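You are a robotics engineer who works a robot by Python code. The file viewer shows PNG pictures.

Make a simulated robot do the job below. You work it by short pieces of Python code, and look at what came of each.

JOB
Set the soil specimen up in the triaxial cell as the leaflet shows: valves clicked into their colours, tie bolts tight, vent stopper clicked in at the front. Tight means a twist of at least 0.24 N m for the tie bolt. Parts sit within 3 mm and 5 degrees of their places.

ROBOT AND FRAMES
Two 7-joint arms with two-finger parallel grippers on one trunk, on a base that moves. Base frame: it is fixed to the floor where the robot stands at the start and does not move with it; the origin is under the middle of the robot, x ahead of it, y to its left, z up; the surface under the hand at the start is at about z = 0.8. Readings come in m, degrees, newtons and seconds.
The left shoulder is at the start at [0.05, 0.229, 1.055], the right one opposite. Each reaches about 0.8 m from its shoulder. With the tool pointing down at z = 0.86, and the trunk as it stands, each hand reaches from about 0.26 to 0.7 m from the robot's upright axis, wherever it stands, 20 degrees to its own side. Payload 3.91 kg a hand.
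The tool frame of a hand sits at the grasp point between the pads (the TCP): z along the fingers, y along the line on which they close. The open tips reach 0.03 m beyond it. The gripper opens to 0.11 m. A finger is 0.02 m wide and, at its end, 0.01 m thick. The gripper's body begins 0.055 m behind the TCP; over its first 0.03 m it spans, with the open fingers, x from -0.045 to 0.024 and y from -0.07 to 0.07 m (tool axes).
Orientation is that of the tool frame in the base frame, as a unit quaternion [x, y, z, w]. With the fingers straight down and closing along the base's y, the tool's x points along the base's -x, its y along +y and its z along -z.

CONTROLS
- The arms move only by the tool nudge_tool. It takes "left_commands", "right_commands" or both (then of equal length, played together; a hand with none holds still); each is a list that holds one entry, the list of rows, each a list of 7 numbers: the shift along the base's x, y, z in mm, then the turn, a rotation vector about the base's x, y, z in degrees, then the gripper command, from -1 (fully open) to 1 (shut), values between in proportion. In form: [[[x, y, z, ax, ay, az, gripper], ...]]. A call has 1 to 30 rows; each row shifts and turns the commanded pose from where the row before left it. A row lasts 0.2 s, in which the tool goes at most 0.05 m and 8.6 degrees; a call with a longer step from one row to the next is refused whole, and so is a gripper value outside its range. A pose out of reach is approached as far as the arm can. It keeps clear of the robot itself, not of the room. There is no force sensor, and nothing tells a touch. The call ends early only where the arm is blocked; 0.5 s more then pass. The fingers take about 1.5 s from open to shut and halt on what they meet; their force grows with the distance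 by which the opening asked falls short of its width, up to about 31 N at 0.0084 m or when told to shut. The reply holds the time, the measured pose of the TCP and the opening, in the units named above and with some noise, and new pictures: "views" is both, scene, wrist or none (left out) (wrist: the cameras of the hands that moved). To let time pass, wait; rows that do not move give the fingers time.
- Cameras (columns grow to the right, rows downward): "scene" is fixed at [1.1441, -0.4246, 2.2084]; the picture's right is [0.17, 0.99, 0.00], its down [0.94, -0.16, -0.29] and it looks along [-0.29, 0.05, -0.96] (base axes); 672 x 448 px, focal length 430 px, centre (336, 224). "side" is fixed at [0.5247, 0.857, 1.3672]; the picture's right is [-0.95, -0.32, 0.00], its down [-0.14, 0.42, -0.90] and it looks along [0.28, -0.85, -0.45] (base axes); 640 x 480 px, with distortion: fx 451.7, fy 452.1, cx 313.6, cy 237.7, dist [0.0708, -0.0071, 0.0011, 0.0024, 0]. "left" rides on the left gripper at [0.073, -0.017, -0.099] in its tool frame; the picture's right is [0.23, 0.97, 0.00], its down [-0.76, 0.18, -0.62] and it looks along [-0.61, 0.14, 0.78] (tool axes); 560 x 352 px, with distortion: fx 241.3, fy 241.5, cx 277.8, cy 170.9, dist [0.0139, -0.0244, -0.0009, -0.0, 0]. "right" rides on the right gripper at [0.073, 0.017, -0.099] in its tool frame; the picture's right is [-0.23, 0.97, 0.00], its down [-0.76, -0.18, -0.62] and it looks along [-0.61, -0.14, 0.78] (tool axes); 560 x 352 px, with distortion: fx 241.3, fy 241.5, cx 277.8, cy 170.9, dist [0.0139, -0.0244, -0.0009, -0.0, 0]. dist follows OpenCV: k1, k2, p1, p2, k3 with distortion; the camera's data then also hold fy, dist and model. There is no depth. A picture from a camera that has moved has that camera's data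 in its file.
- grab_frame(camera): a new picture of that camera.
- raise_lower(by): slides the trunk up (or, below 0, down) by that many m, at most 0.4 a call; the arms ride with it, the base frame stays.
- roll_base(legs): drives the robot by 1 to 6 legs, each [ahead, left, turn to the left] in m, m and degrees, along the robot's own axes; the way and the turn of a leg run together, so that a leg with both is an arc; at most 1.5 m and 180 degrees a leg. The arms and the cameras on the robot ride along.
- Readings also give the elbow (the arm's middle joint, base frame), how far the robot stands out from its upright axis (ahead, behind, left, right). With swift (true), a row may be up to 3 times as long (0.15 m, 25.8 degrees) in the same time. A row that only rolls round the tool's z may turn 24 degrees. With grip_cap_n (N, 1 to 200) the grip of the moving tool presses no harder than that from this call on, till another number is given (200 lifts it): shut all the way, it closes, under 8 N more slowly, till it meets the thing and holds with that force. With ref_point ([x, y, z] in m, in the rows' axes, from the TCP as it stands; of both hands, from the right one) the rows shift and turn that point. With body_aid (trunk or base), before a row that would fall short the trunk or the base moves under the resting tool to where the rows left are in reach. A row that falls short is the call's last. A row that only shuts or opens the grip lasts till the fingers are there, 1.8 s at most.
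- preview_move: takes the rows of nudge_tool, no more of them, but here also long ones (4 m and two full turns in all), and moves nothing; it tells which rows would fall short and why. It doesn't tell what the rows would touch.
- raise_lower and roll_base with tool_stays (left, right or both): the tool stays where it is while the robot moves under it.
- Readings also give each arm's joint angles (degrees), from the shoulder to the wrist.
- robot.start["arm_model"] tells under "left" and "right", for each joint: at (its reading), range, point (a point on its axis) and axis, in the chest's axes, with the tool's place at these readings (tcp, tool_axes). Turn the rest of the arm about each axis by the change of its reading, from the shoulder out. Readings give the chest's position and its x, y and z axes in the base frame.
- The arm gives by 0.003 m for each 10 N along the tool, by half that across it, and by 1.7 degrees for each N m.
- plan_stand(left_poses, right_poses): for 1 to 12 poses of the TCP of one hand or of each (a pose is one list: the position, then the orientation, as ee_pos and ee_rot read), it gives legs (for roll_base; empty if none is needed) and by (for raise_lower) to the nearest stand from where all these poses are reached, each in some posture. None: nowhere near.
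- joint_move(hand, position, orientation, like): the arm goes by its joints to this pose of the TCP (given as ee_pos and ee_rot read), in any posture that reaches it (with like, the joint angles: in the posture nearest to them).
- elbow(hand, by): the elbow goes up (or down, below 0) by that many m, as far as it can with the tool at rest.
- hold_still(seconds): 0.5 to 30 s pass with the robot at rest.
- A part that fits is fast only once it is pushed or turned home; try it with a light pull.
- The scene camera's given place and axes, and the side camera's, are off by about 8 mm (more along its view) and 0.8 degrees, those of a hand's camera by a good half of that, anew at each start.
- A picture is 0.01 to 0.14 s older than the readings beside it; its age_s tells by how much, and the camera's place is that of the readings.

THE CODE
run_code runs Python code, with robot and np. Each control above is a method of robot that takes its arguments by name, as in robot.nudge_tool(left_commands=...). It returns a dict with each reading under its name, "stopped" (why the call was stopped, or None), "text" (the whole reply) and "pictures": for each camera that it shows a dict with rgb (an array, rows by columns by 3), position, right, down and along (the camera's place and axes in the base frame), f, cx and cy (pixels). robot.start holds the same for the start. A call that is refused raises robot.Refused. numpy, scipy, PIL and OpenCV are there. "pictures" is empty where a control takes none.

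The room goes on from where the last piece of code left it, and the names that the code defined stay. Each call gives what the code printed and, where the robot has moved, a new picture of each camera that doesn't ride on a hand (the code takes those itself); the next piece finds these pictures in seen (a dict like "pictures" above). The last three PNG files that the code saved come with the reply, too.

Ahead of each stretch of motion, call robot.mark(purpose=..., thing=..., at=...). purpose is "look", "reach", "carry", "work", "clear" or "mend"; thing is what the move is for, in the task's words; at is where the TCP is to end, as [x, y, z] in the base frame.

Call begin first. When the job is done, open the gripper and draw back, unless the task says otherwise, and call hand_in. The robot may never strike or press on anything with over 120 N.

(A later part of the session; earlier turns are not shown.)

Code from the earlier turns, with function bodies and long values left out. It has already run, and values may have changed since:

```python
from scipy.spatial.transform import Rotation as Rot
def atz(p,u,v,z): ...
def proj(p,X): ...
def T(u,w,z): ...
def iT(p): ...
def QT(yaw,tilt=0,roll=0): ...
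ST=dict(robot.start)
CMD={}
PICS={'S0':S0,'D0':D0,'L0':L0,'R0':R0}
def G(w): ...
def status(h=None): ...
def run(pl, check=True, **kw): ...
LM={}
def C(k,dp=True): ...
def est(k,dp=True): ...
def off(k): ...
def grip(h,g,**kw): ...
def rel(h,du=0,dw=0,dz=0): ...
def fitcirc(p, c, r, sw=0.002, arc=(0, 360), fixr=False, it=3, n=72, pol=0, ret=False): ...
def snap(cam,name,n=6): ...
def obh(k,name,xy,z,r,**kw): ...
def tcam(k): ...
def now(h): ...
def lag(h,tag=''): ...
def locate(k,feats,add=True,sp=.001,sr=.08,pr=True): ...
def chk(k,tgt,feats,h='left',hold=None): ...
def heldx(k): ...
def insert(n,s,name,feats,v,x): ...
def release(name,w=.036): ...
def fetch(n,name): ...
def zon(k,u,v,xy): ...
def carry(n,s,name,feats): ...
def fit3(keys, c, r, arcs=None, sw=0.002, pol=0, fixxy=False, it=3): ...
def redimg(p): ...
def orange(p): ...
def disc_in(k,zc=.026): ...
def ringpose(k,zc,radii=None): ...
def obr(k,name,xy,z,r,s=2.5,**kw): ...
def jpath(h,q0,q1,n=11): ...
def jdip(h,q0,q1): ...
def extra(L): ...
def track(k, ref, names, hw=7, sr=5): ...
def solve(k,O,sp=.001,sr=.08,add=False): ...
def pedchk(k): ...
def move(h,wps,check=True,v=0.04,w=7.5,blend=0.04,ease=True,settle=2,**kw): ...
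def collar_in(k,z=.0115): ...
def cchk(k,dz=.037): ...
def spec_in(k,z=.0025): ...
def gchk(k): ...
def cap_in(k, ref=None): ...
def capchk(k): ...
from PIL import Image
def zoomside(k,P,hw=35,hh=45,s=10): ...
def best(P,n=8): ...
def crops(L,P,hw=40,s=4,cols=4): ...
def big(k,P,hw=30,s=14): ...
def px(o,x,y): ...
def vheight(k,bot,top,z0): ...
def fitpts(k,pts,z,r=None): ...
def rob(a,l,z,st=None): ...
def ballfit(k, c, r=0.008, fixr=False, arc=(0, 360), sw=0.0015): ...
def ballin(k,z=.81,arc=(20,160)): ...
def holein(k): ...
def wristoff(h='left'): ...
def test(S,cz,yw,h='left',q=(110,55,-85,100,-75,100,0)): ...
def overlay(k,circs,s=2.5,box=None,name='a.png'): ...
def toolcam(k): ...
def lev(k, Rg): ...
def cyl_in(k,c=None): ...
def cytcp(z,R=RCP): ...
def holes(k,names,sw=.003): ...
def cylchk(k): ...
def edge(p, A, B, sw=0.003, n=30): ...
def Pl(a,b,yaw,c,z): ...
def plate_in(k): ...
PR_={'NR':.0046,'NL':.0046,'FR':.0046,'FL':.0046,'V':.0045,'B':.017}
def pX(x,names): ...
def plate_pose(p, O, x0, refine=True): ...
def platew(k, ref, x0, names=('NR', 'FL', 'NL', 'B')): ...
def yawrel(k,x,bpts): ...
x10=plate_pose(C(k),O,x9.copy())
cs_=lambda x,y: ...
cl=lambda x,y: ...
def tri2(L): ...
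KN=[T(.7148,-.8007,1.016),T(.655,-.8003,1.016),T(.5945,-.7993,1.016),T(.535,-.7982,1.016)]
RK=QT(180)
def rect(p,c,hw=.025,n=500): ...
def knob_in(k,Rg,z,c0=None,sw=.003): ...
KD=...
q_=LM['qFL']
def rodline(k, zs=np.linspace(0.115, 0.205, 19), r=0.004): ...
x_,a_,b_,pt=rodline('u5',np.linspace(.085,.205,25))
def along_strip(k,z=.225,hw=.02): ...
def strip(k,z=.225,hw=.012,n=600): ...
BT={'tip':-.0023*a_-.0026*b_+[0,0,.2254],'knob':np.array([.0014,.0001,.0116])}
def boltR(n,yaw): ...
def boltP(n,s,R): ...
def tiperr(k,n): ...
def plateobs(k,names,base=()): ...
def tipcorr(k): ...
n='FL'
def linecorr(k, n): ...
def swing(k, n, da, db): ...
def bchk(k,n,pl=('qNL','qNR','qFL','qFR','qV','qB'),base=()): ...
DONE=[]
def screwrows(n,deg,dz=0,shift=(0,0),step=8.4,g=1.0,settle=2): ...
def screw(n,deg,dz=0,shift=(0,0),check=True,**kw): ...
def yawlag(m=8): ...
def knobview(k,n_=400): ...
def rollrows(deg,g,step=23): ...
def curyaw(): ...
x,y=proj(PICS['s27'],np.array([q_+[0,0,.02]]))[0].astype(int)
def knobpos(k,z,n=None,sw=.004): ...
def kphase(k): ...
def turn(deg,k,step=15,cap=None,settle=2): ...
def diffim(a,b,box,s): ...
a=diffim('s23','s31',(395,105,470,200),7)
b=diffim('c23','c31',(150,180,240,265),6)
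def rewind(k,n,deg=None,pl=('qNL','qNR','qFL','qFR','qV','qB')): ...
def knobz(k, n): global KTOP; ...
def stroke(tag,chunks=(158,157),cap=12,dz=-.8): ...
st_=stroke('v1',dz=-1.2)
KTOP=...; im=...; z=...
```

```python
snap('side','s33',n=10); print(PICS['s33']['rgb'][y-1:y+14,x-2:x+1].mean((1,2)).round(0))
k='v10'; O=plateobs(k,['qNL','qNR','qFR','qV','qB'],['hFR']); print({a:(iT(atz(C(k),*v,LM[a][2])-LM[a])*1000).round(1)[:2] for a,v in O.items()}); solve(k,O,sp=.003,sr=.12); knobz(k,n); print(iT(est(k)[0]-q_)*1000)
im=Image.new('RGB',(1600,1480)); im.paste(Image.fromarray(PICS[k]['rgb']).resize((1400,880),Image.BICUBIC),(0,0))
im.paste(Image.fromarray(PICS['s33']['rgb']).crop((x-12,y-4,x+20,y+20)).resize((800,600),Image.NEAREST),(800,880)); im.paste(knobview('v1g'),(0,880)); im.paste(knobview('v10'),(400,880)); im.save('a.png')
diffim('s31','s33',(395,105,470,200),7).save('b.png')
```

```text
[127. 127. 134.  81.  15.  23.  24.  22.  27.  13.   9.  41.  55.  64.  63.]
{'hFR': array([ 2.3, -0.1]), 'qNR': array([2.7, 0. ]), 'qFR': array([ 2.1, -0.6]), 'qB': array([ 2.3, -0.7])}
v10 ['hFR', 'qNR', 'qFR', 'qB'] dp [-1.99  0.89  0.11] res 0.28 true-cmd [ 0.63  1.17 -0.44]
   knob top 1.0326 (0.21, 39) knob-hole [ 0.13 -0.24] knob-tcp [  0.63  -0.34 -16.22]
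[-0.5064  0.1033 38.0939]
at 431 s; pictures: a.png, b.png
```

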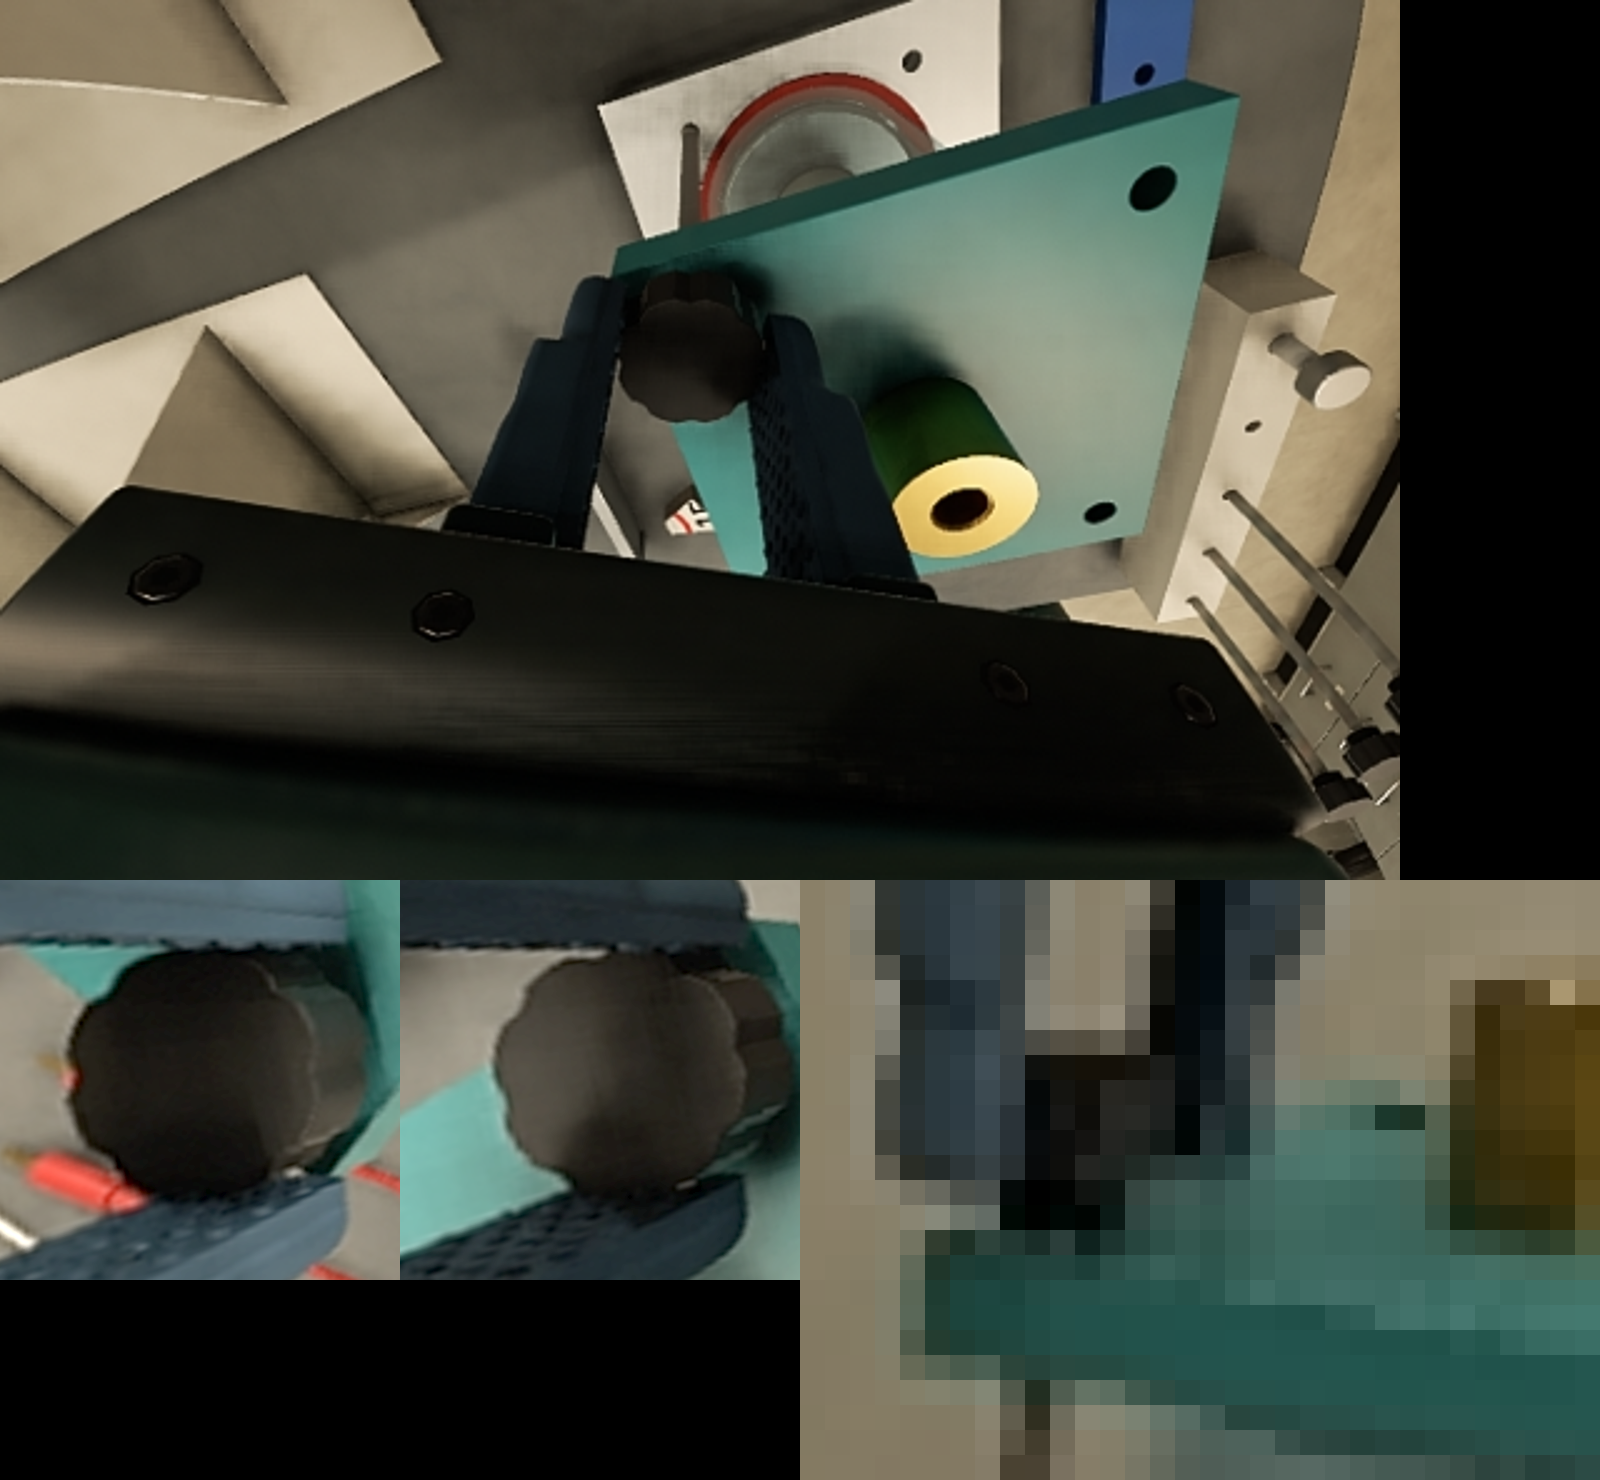

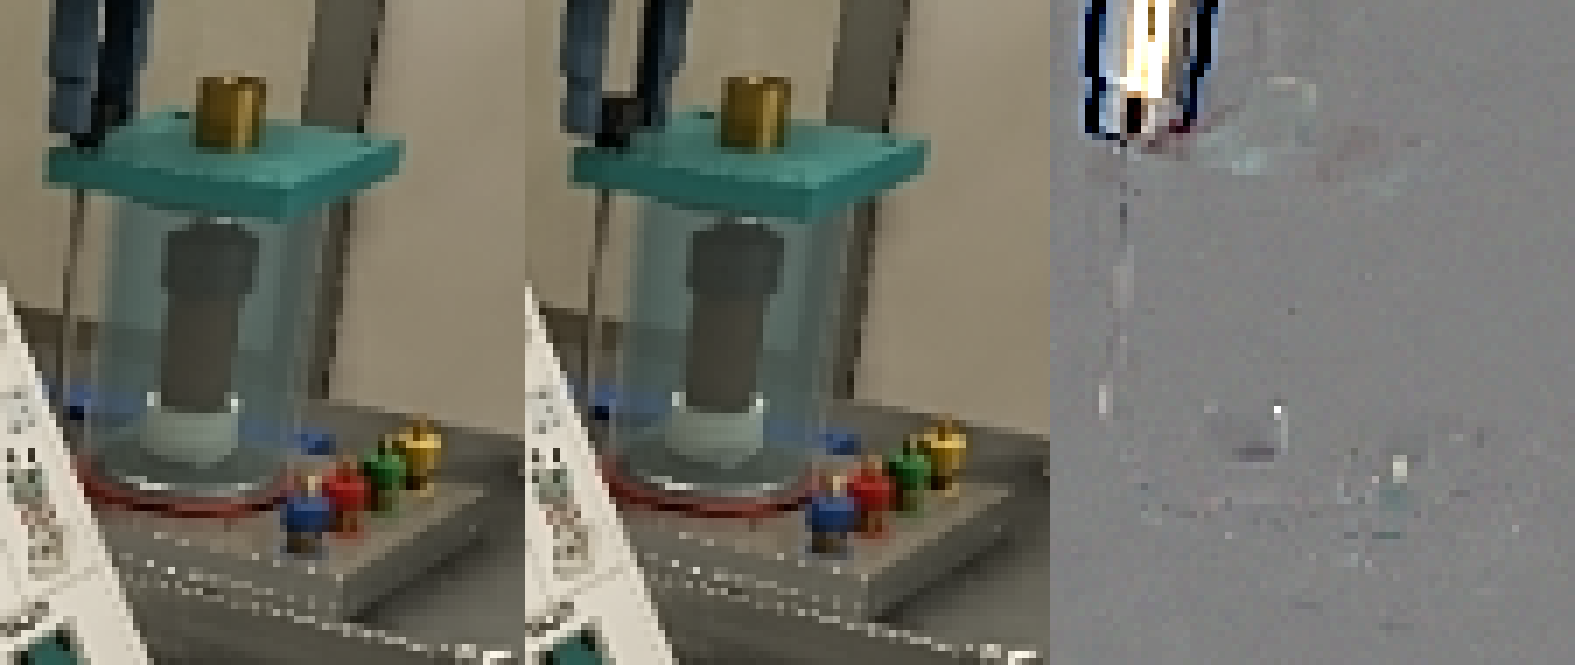

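```python
KTOP=1.034
ph=kphase('v10'); ph=turn(157,'v11')
snap('side','s34',n=10); print(PICS['s34']['rgb'][y-1:y+14,x-2:x+1].mean((1,2)).round(0))
im=Image.new('RGB',(1600,600)); im.paste(Image.fromarray(PICS['s34']['rgb']).crop((x-12,y-4,x+20,y+20)).resize((800,600),Image.NEAREST),(800,0)); im.paste(knobview('v10'),(0,0)); im.paste(knobview('v11'),(400,0)); im.save('a.png')
```

```text
notch at 12.6 amp 0.46 centre [1.7 0.3]
j7 -161 z 1.0497 lag [ 3.46 -0.87  0.39] rot [-0.15 -0.09  0.04] w 0.0305
   notch at 12.7 amp 0.58 centre [ 0.5 -0. ]
[46. 57. 58. 38. 17. 23. 21. 19. 18. 12. 10. 42. 52. 61. 62.]
at 433 s; pictures: scene, side, a.png
```

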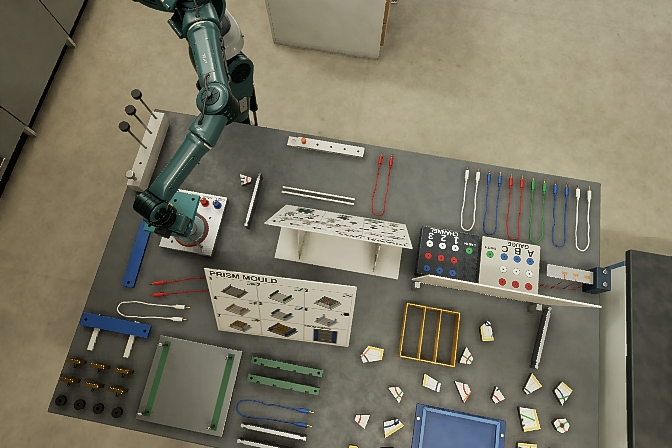

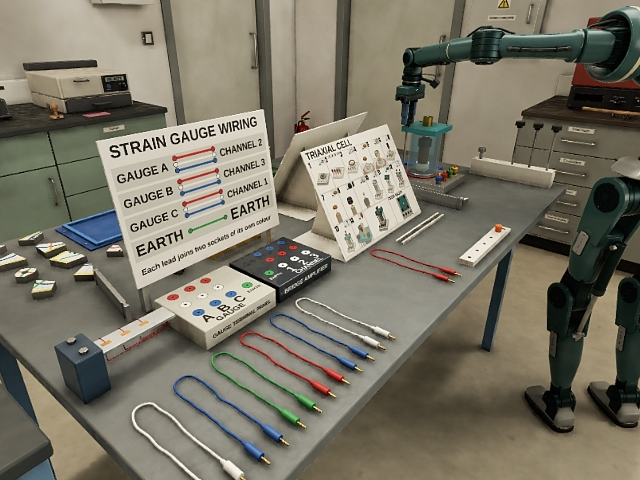

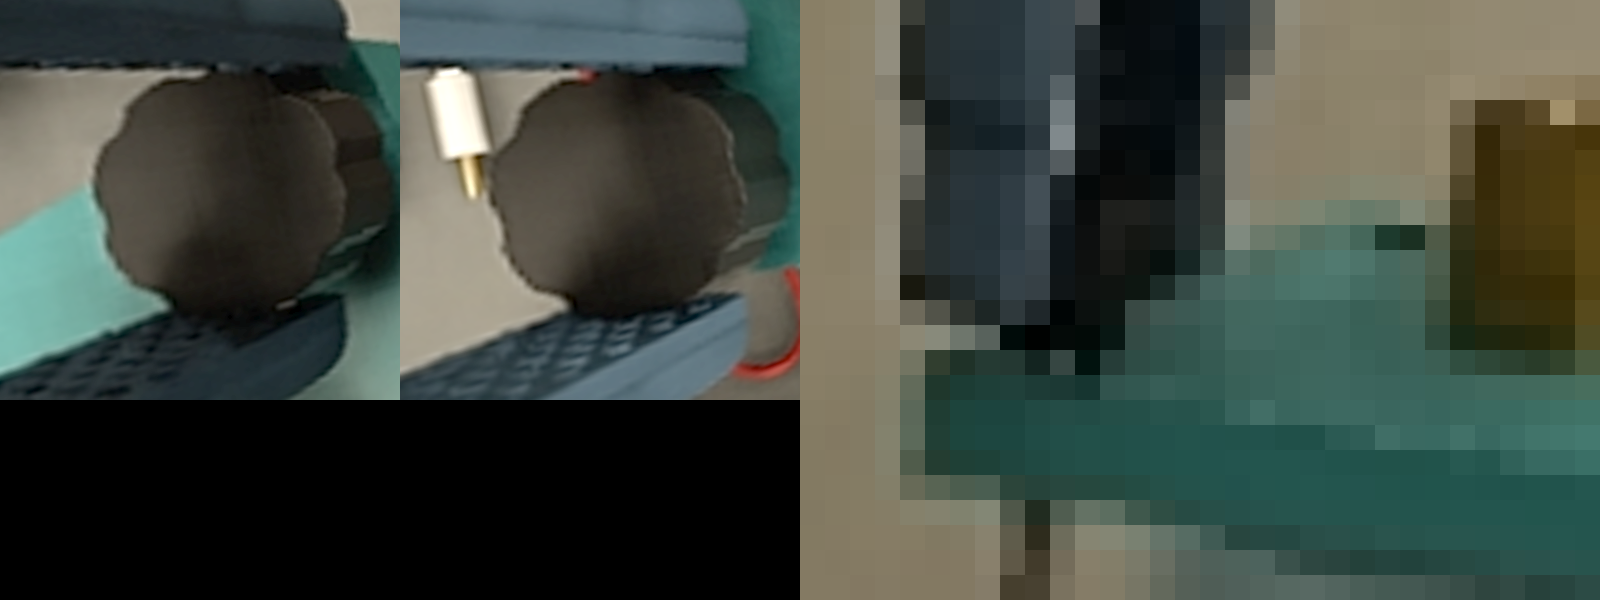

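```python
print(ST["left joints allow a turn about the tool's z of"])
z,d=rewind('v1r',n,deg=328); snap('side','s35',n=10); print(PICS['s35']['rgb'][y-1:y+14,x-2:x+1].mean((1,2)).round(0))
KTOP=1.0333
st_=stroke('v2',chunks=(110,109,109),dz=-.9)
snap('side','s36',n=10)
im=Image.new('RGB',(1600,600))
for i,kk in enumerate(('s35','s36')): im.paste(Image.fromarray(PICS[kk]['rgb']).crop((x-12,y-4,x+20,y+20)).resize((800,600),Image.NEAREST),(800*i,0))
im.save('a.png')
```

```text
[10.0, -330.0]
j7 168 z 1.0492 lag [-0.46  0.35 -0.15] rot [0.13 0.06 0.41] w 0.0424
v1r ['qFR', 'qV', 'qB'] dp [0.73 0.64 0.8 ] res 0.33 true-cmd [0.27 0.98 0.65]
   knob top 1.0351 (0.18, 47) knob-hole [ 0.04 -0.11] knob-tcp [  0.91  -0.03 -14.87]
[126. 126. 134.  96.  28.  23.  21.  22.  20.  15.  14.  54.  60.  66.  64.]
width 0.0305 None
 z 1.0474 lag [ 0.79  1.56 -1.01] rot [0.07 0.15 0.06] w 0.0305
   notch at 2.3 amp 0.47 centre [-1.   0.1]
j7 57 z 1.0474 lag [ 3.61  1.41 -0.98] rot [ 0.08 -0.44  0.04] w 0.0305
   notch at 1.7 amp 0.55 centre [-0.5  0.5]
j7 -52 z 1.0485 lag [ 2.67 -0.61  0.08] rot [-0.24 -0.26 -0.17] w 0.0305
   notch at 43.4 amp 0.40 centre [-0.8  0. ]
j7 -161 z 1.0477 lag [ 1.17  0.21 -0.72] rot [-0.05  0.32  0.11] w 0.0305
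   notch at 1.5 amp 0.39 centre [0.  0.2]
at 445 s; pictures: scene, side, a.png
```

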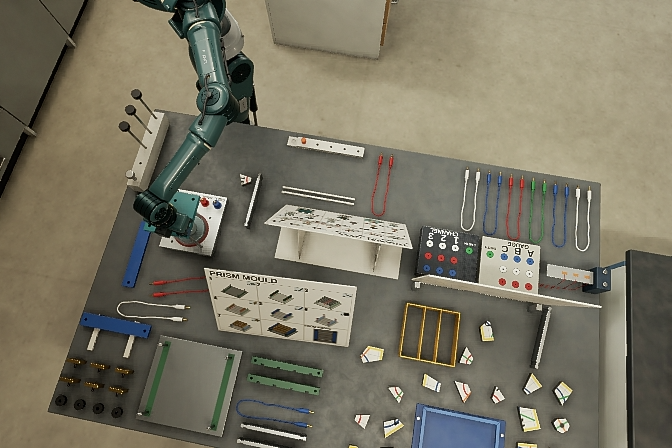

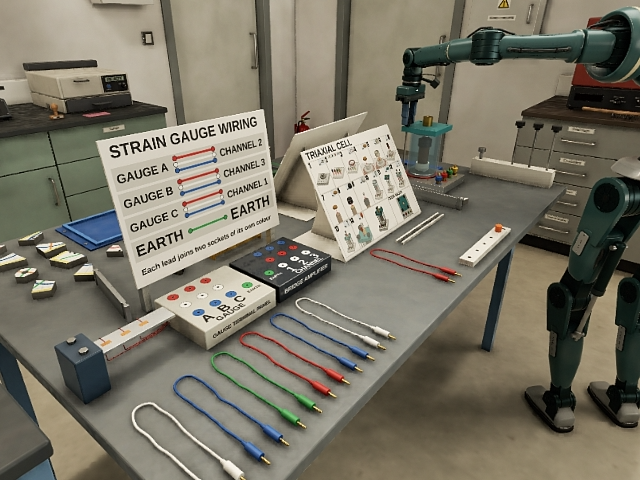

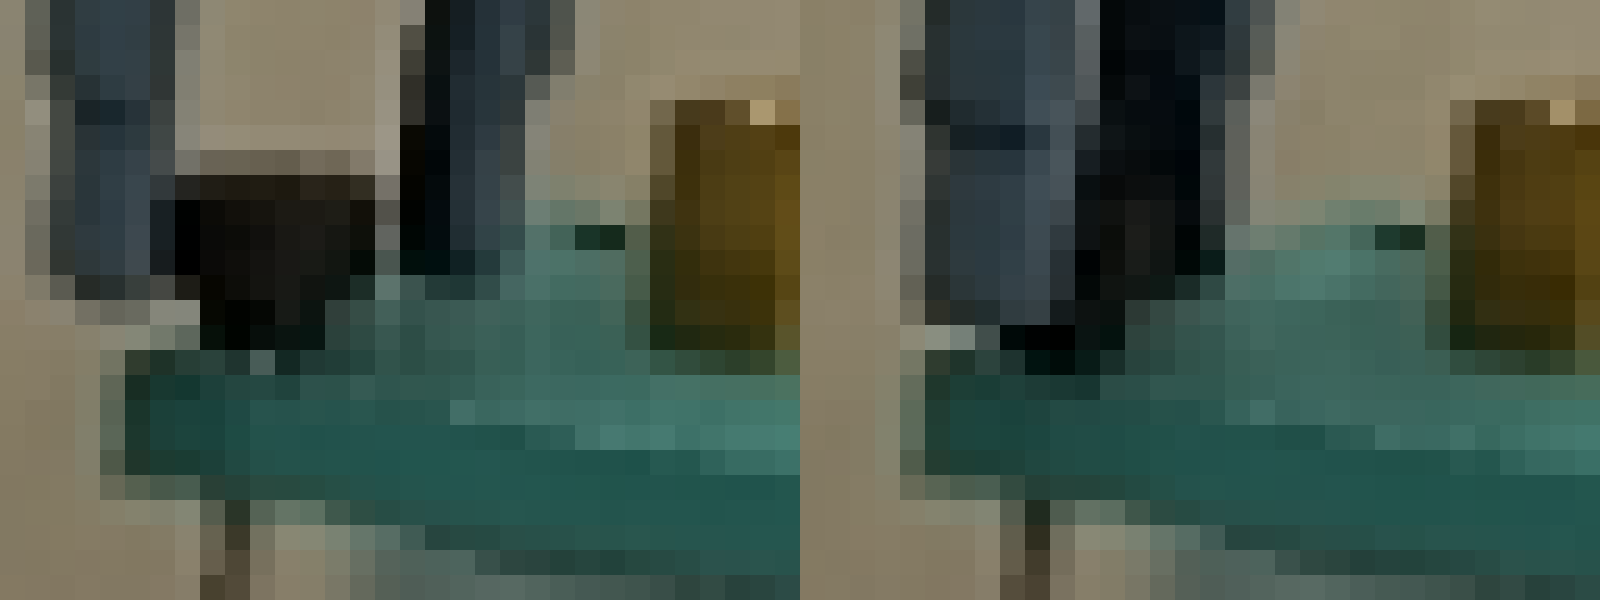

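```python
z,d=rewind('v2r',n,deg=328); snap('side','s37',n=10); print(PICS['s37']['rgb'][y-1:y+14,x-2:x+1].mean((1,2)).round(0))
KTOP=1.0325
st_=stroke('v3',chunks=(110,109,109),dz=-.9)
snap('side','s38',n=10)
im=Image.new('RGB',(1600,600))
for i,kk in enumerate(('s37','s38')): im.paste(Image.fromarray(PICS[kk]['rgb']).crop((x-12,y-4,x+20,y+20)).resize((800,600),Image.NEAREST),(800*i,0))
im.save('a.png')
```

```text
j7 167 z 1.0488 lag [0.54 0.89 0.43] rot [0.27 0.02 0.16] w 0.0425
v2r ['qFR', 'qV', 'qB'] dp [0.29 0.84 0.85] res 0.32 true-cmd [0.84 1.73 1.28]
   knob top 1.0339 (0.19, 42) knob-hole [ 0.04 -0.05] knob-tcp [  0.34  -0.72 -15.77]
[127. 126. 131. 109.  33.  22.  24.  20.  25.  20.  11.  26.  62.  67.  64.]
width 0.0306 None
 z 1.0480 lag [0.23 0.53 0.48] rot [0.22 0.08 0.18] w 0.0306
   notch at 31.7 amp 0.43 centre [-1.8 -0. ]
j7 57 z 1.0470 lag [ 5.02 -0.22 -0.46] rot [-0.02 -0.63  0.08] w 0.0304
   notch at 33.7 amp 0.30 centre [-0.6  0.1]
j7 -52 z 1.0479 lag [ 2.33 -0.67  0.42] rot [-0.44 -0.11 -0.18] w 0.0304
   notch at 32.0 amp 0.53 centre [-0.7  0.1]
j7 -161 z 1.0474 lag [ 2.07  0.82 -0.1 ] rot [-0.07 -0.08  0.14] w 0.0312
   notch at 41.7 amp 0.29 centre [-0.3  0.2]
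   SLIP or twist after 328
at 457 s; pictures: scene, side, a.png
```

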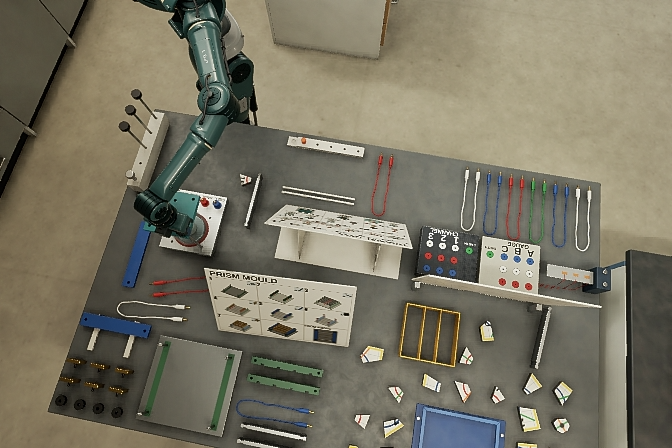

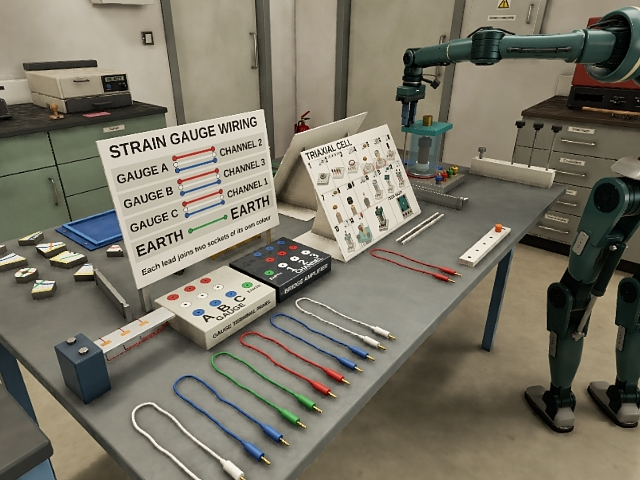

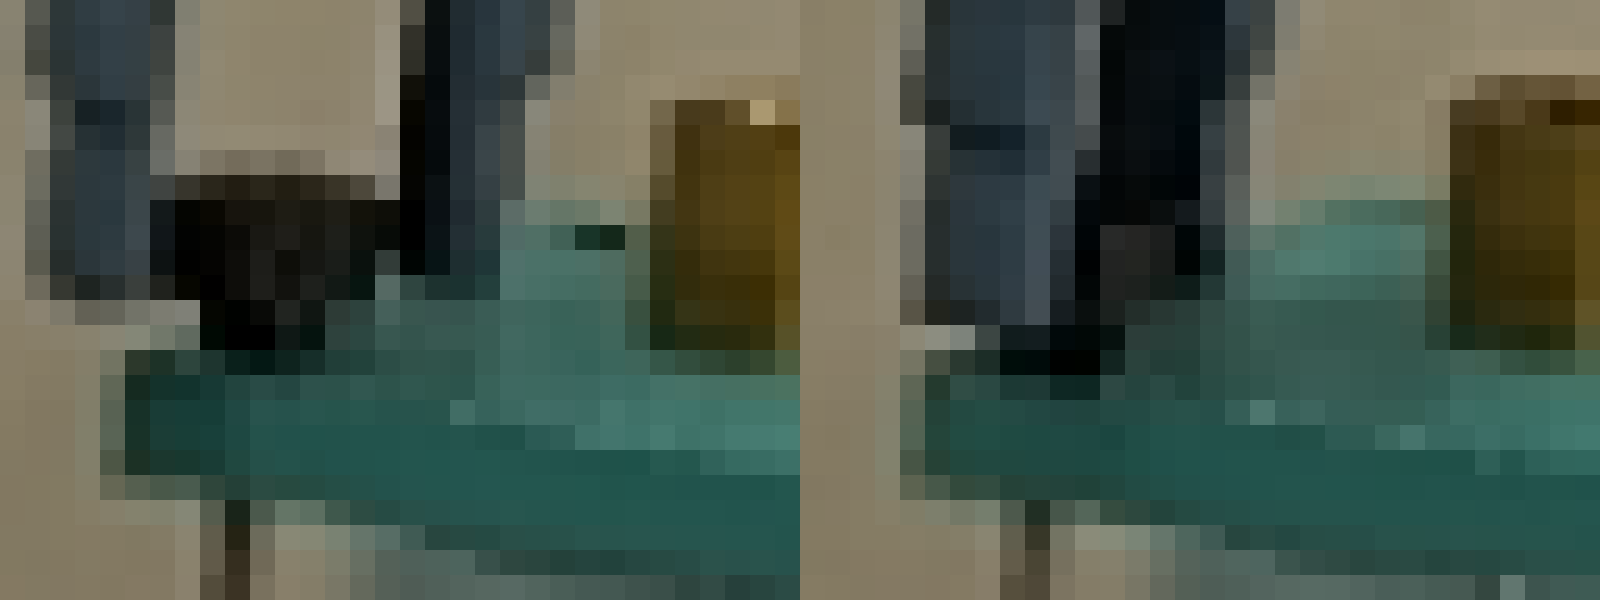

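```python
diffim('s37','s38',(395,105,470,200),7).save('b.png')
def pl_solve(k,names,x0=None):
    p=C(k); x0=np.r_[x10[:3],0,0,x10[5]] if x0 is None else x0
    for a in names:
        X=pX(x0,[a])[0]; uv=proj(p,X)[0]
        if not(6<uv[0]<554 and 0<uv[1]<215): continue
        cc,rr,q=fitcirc(p,X,PR_[a],sw=.004,pol=0 if a=='B' else 1); print(k,a,(iT(cc-X)*1000).round(2)[:2],round(rr*1000,2),q)
for kk in ('v22','v30','v31','v32'): pl_solve(kk,['FR','NR','NL','V','B'])
im=Image.new('RGB',(1680,1056))
for i,kk in enumerate(('v22','v32','v21','v31')): im.paste(Image.fromarray(PICS[kk]['rgb']).resize((840,528),Image.BICUBIC),(840*(i%2),528*(i//2)))
im.save('a.png')
```

```text
v22 FR [-1.31  0.09] 4.64 (0.05, 72)
v22 B [-0.68 -0.1 ] 16.95 (0.03, 47)
v30 FR [ 2.38 -0.28] 4.57 (0.09, 72)
v31 NR [-0.83 -0.39] 4.85 (0.06, 72)
v31 NL [-0.01  0.04] 4.64 (0.09, 68)
v31 V [ 0.77 -1.08] 4.0 (0.52, 25)
v31 B [-0.53 -0.31] 17.21 (0.05, 72)
v32 FR [ 1.2  -0.71] 4.76 (0.04, 71)
v32 B [1.76 0.94] 17.49 (0.04, 49)
at 457 s; pictures: b.png, a.png
```

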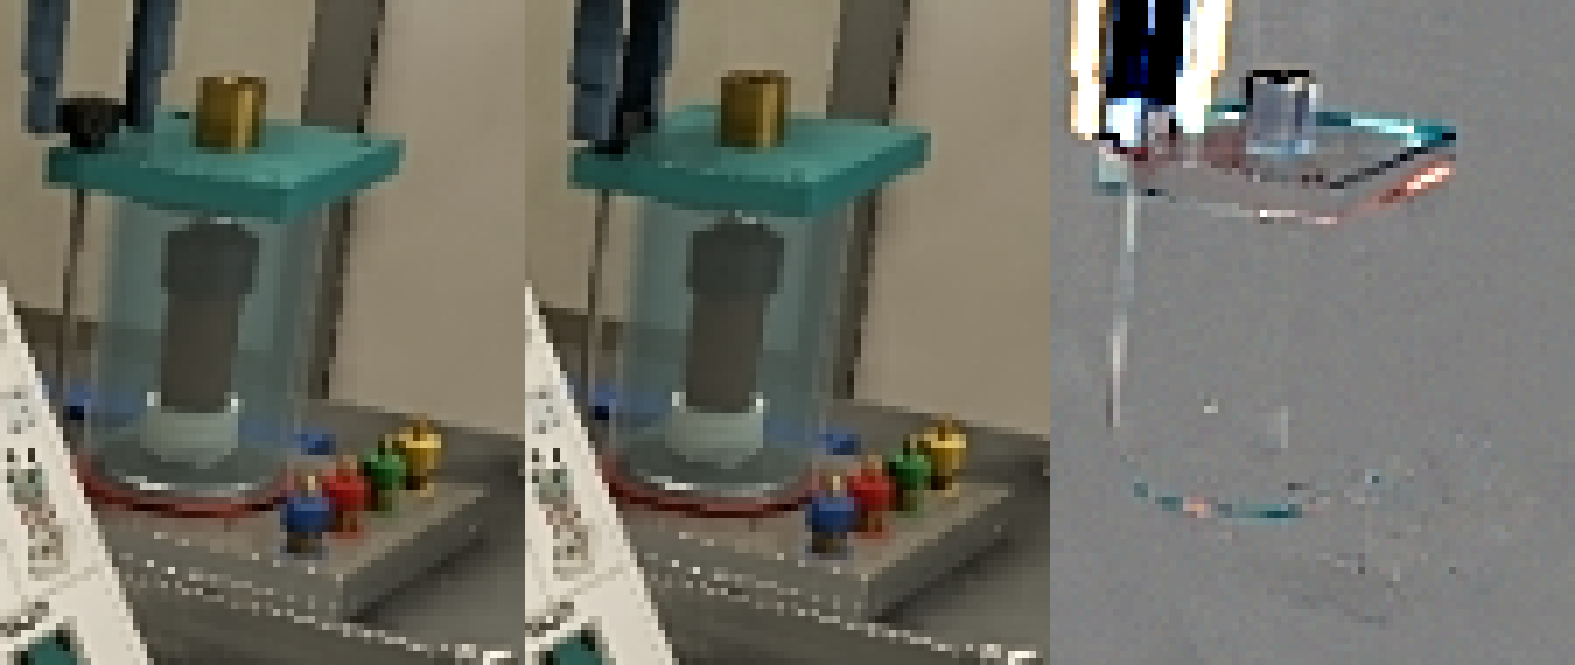

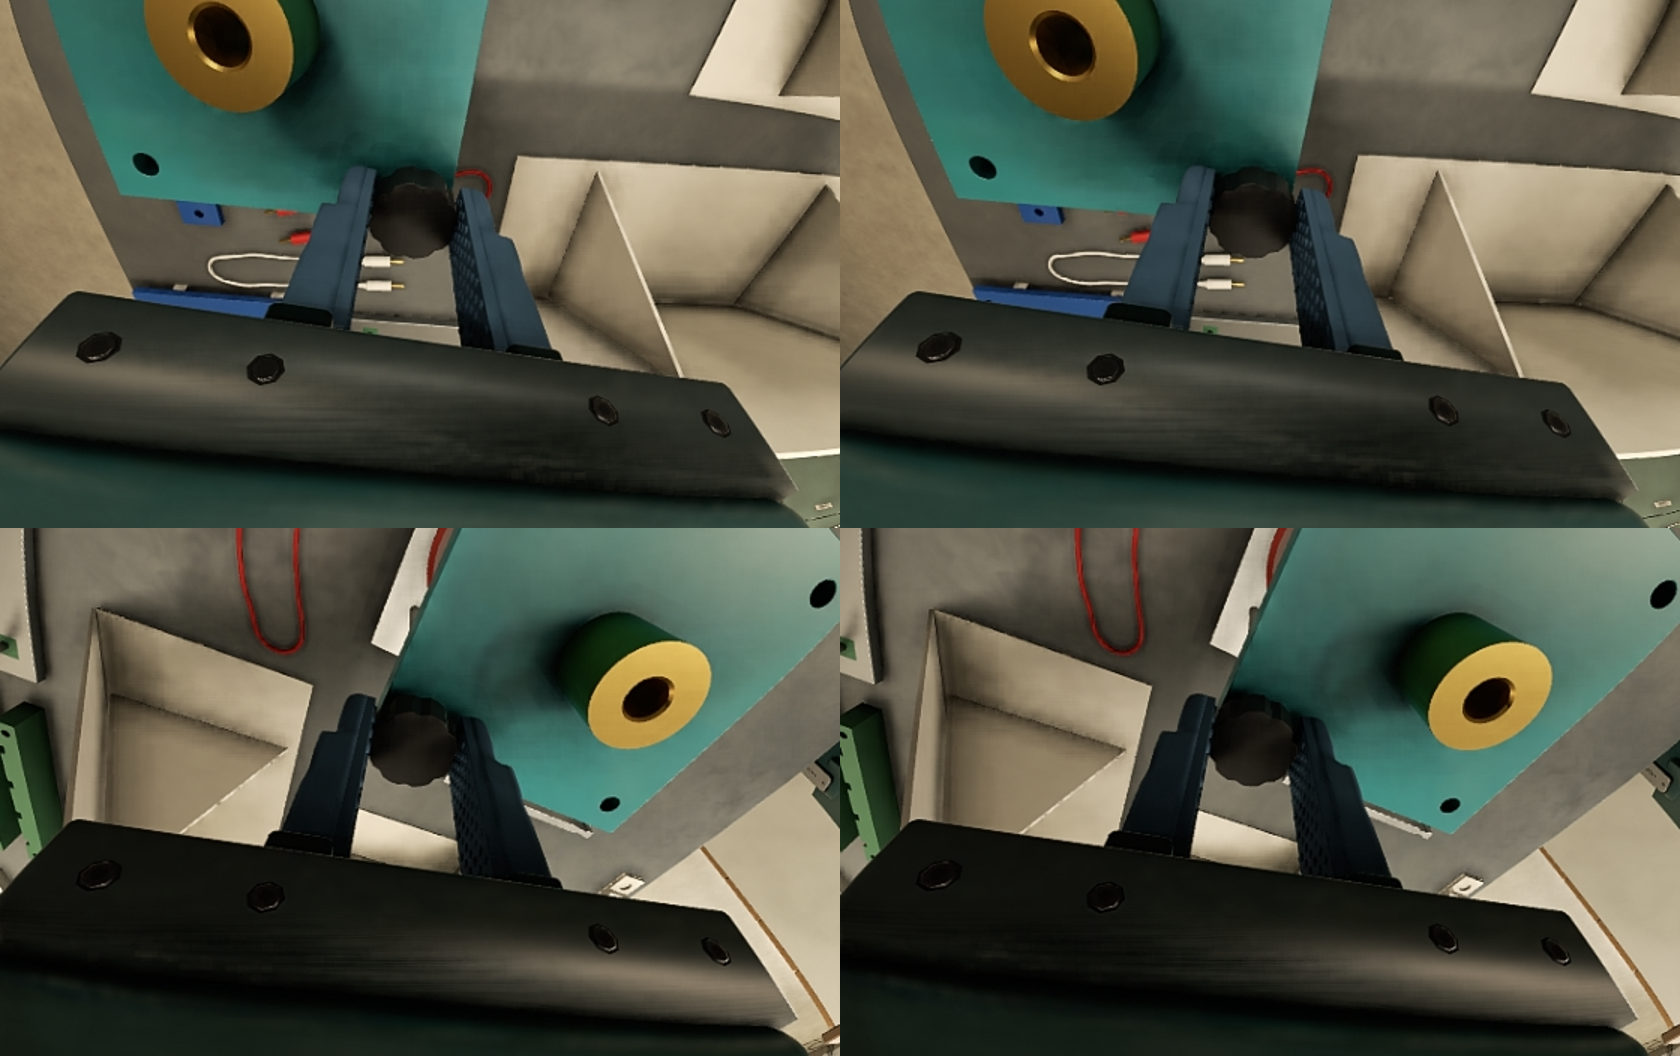

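```python
robot.mark(purpose='mend',thing='tie bolt 1',at=list(CMD['left'][0]))
ph=turn(-100,'v33',cap=20)
snap('side','s39',n=10); diffim('s37','s39',(395,105,470,200),7).save('b.png')
pl_solve('v33',['FR','NR','NL','V','B'])
print(PICS['s39']['rgb'][112:124,428:431].mean((1,2)).round(0),PICS['s37']['rgb'][112:124,428:431].mean((1,2)).round(0),PICS['s38']['rgb'][112:124,428:431].mean((1,2)).round(0))
```

```text
j7 -61 z 1.0472 lag [ 1.73 -1.93 -0.35] rot [-0.61 -0.22 -0.07] w 0.0305
   notch at 30.1 amp 0.31 centre [-0.8  0.2]
v33 NR [-0.87  0.07] 4.83 (0.03, 35)
v33 NL [ 0.7  -0.24] 4.65 (0.07, 72)
v33 V [-0.33  0.17] 7.34 (0.38, 28)
v33 B [-0.27 -0.57] 17.03 (0.04, 72)
[132. 132. 133. 125.  60.  63.  95.  95.  95.  91.  89.  81.] [132. 132. 132. 126.  66.  65.  94.  96.  95.  93.  90.  83.] [133. 132. 138.  78.  44.  86.  89.  88.  89.  84.  81.  79.]
at 459 s; pictures: scene, side, b.png
```

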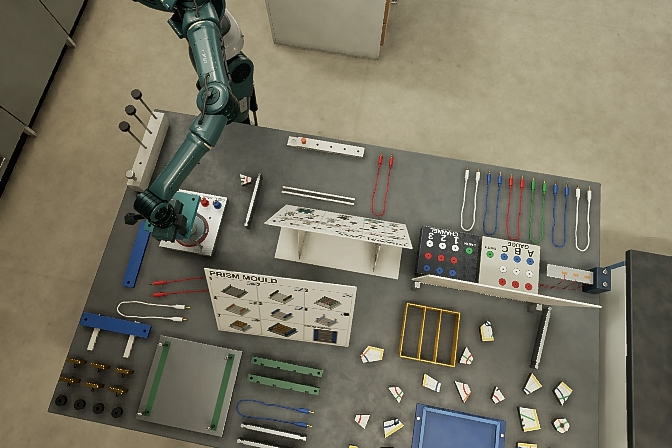

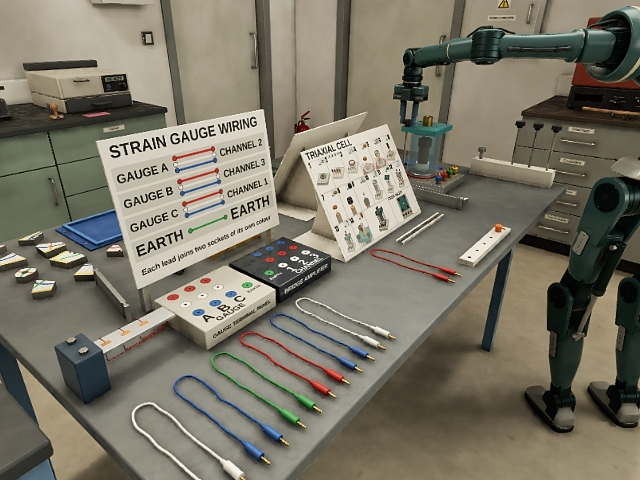

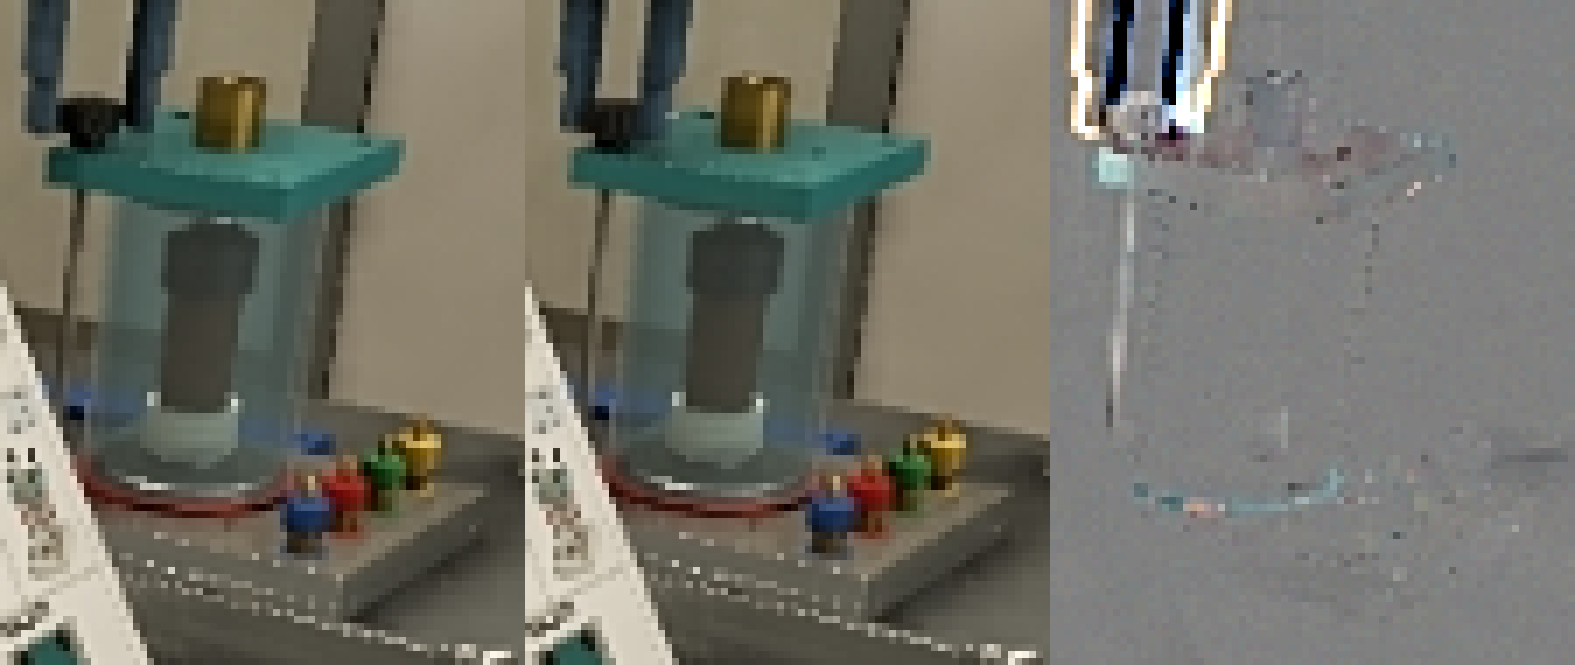

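```python
DONE=['FL']; print(curyaw())
robot.mark(purpose='clear',thing='tie bolt 1',at=list(rel('left',0,0,40)))
grip('left',G(.046))
KN[1]=T(.6549,-.7996,1.0175); KN[2]=T(.5945,-.7993,1.0175); KN[3]=T(.5340,-.7982,1.0175)
def approach(i,k,yaw=180,via=()):
    robot.mark(purpose='reach',thing='tie bolt %d'%(i+1),at=list(KN[i]+[0,0,.012]))
    move('left',[(rel('left',0,0,42),None,G(.046),.025)]+list(via)+[(KN[i]+T(.03,.04,.068),QT(yaw-10),G(.05)),(KN[i]+[0,0,.05],QT(yaw),G(.05),.025)],w=8.3,settle=3); status()
    snap('left',k); p=C(k); cc,rr,q=fitcirc(p,KN[i],.0158,sw=.004,arc=(yaw-90,yaw+90),fixr=True); t,R=est(k); print('knob',iT(cc),q,'knob-tcp',iT(cc-t)*1000)
    h0=T(iT(KN[i])[0]-.002,-.7972,.86); hc,hr,q=fitcirc(p,h0,.0047,sw=.003,arc=(yaw-290,yaw-70),pol=1); print('rack hole',iT(hc),round(hr*1000,2),q,'hole-tcp',iT(hc-t)*1000)
    overlay(k,[(cc,.0158),(hc,hr)],s=5,box=(190,20,365,180)); return cc,hc
kc,hc=approach(1,'w1')
```

```text
92.99881081620988
width 0.0462 None
left T [ 0.6551 -0.7994  1.0653] meas-cmd mm [ 0.2  0.2 -2.2] rot [-0.11 -0.02  0.18] w 0.0493 q [  99.   54. -104.  116.  -89.   81.  105.] elb [ 0.71 -0.51  1.3 ]
right T [ 0.3131 -1.0838  1.2471] meas-cmd mm [-0.7  1.   0.1] rot [0. 0. 0.] w 0.0319 q [116.  57. -88. 118. -66. 104.  20.] elb [ 0.03 -1.17  1.36]
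t 463.1 base [ 0.2102 -0.6759] -44.0 chest z 1.2732 stopped None
knob [ 0.6554 -0.7992  1.0175] (0.26, 39) knob-tcp [ -0.8653  -0.9802 -48.265 ]
rack hole [ 0.6528 -0.7965  0.86  ] 4.81 (0.08, 63) hole-tcp [  -3.5204    1.7357 -205.765 ]
at 463 s; pictures: scene, side, a.png
```

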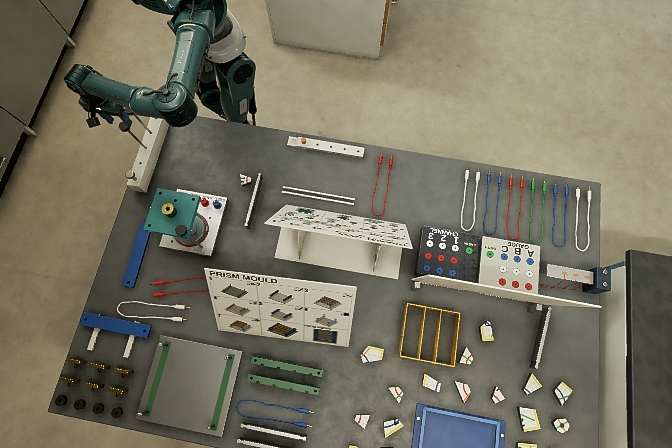

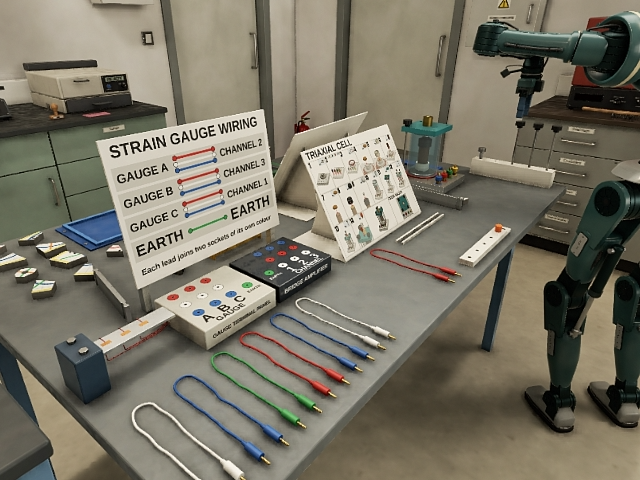

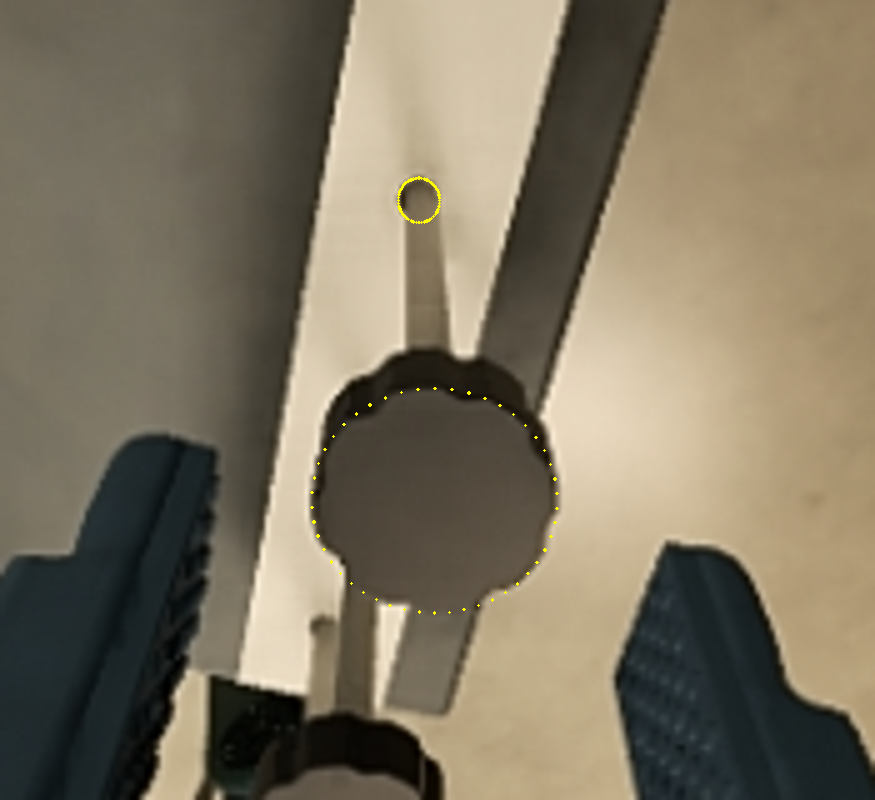

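```python
def grab(k0,kc,hc,tag,yaw=180):
    global KD,BT,RKk
    d=(kc-hc); d[:2]*=1-.0008/max(np.linalg.norm(d[:2]),.0016); d/=np.linalg.norm(d); c=np.cross([0,0,1],d); Rg=Rot.from_rotvec(c)*QT(yaw)
    tg=kc+d*.012-off(k0)*[.8,.8,.5]
    move('left',[(tg,Rg,G(.041))],v=.014,settle=2); lag('left')
    snap('left',tag+'a'); t,R=est(tag+'a'); cc,q=knob_in(tag+'a',RK,kc[2]-t[2]); print('knob in tool',(RK.inv().apply(cc)*1000).round(2),q)
    assert np.linalg.norm(cc[:2])<.003
    grip('left',1.0,grip_cap_n=20); lag('left'); k=tag+'b'; snap('left',k); t,R=est(k); KD=kc[2]-t[2]; cc,q=knob_in(k,RK,KD); kn=RK.inv().apply(cc)
    zz=.86-t[2]; h,hr,q2=fitcirc(lev(k,RK),[0,0,zz],.0047,sw=.003,arc=(-110,110),pol=1); v=RK.inv().apply(h); x_,_,_,_=rodline(k,np.linspace(.085,.16,16))
    print('knob',(kn*1000).round(2),'a',round(kn@a_*1000,2),'rack hole a,b %.2f %.2f'%(v@a_*1000,v@b_*1000),round(hr*1000,2),q2)
    L=t[2]-.8027; BT={'knob':kn,'tip':np.array([0,0,L])}; return d,-zz,v
d_,zz,v=grab('w1',kc,hc,'w2')
robot.mark(purpose='carry',thing='tie bolt 2',at=list(np.r_[LM['qNR'][:2],1.05]))
move('left',[(CMD['left'][0]+d_*.08,None,1.0)],v=.025,settle=2); lag('left'); snap('left','w3'); rodline('w3',np.linspace(.085,.205,25)); print(knob_in('w3',RK,KD))
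im=Image.new('RGB',(1200,600)); im.paste(strip('w2b',zz),(0,0)); im.paste(strip('w3',BT['tip'][2]),(600,0)); im.save('a.png'); print(BT)
```

```text
z 1.0283 lag [ 1.16 -0.62 -2.09] rot [-0.03 -0.07  0.19] w 0.0414
knob in tool [-0.13  0.4  10.77] (0.28, 37)
width 0.0312 None
 z 1.0283 lag [ 1.25 -0.58 -2.09] rot [-0.02 -0.07  0.2 ] w 0.0312
w2b across at 225: 0.46 slope 0.0025 dia 7.6 res 0.09
knob [-0.2  -0.32 10.78] a -0.13 rack hole a,b -0.98 -0.36 4.6 (0.05, 70)
 z 1.1102 lag [ 2.44  1.2  -0.16] rot [ 0.05 -0.19  0.1 ] w 0.0312
w3 across at 225: 0.34 slope 0.0007 dia 7.4 res 0.08
(array([-0.0001,  0.0004, -0.0108]), (0.37, 30))
{'knob': array([-0.0002, -0.0003,  0.0108]), 'tip': array([0.    , 0.    , 0.2256])}
at 467 s; pictures: scene, side, a.png
```

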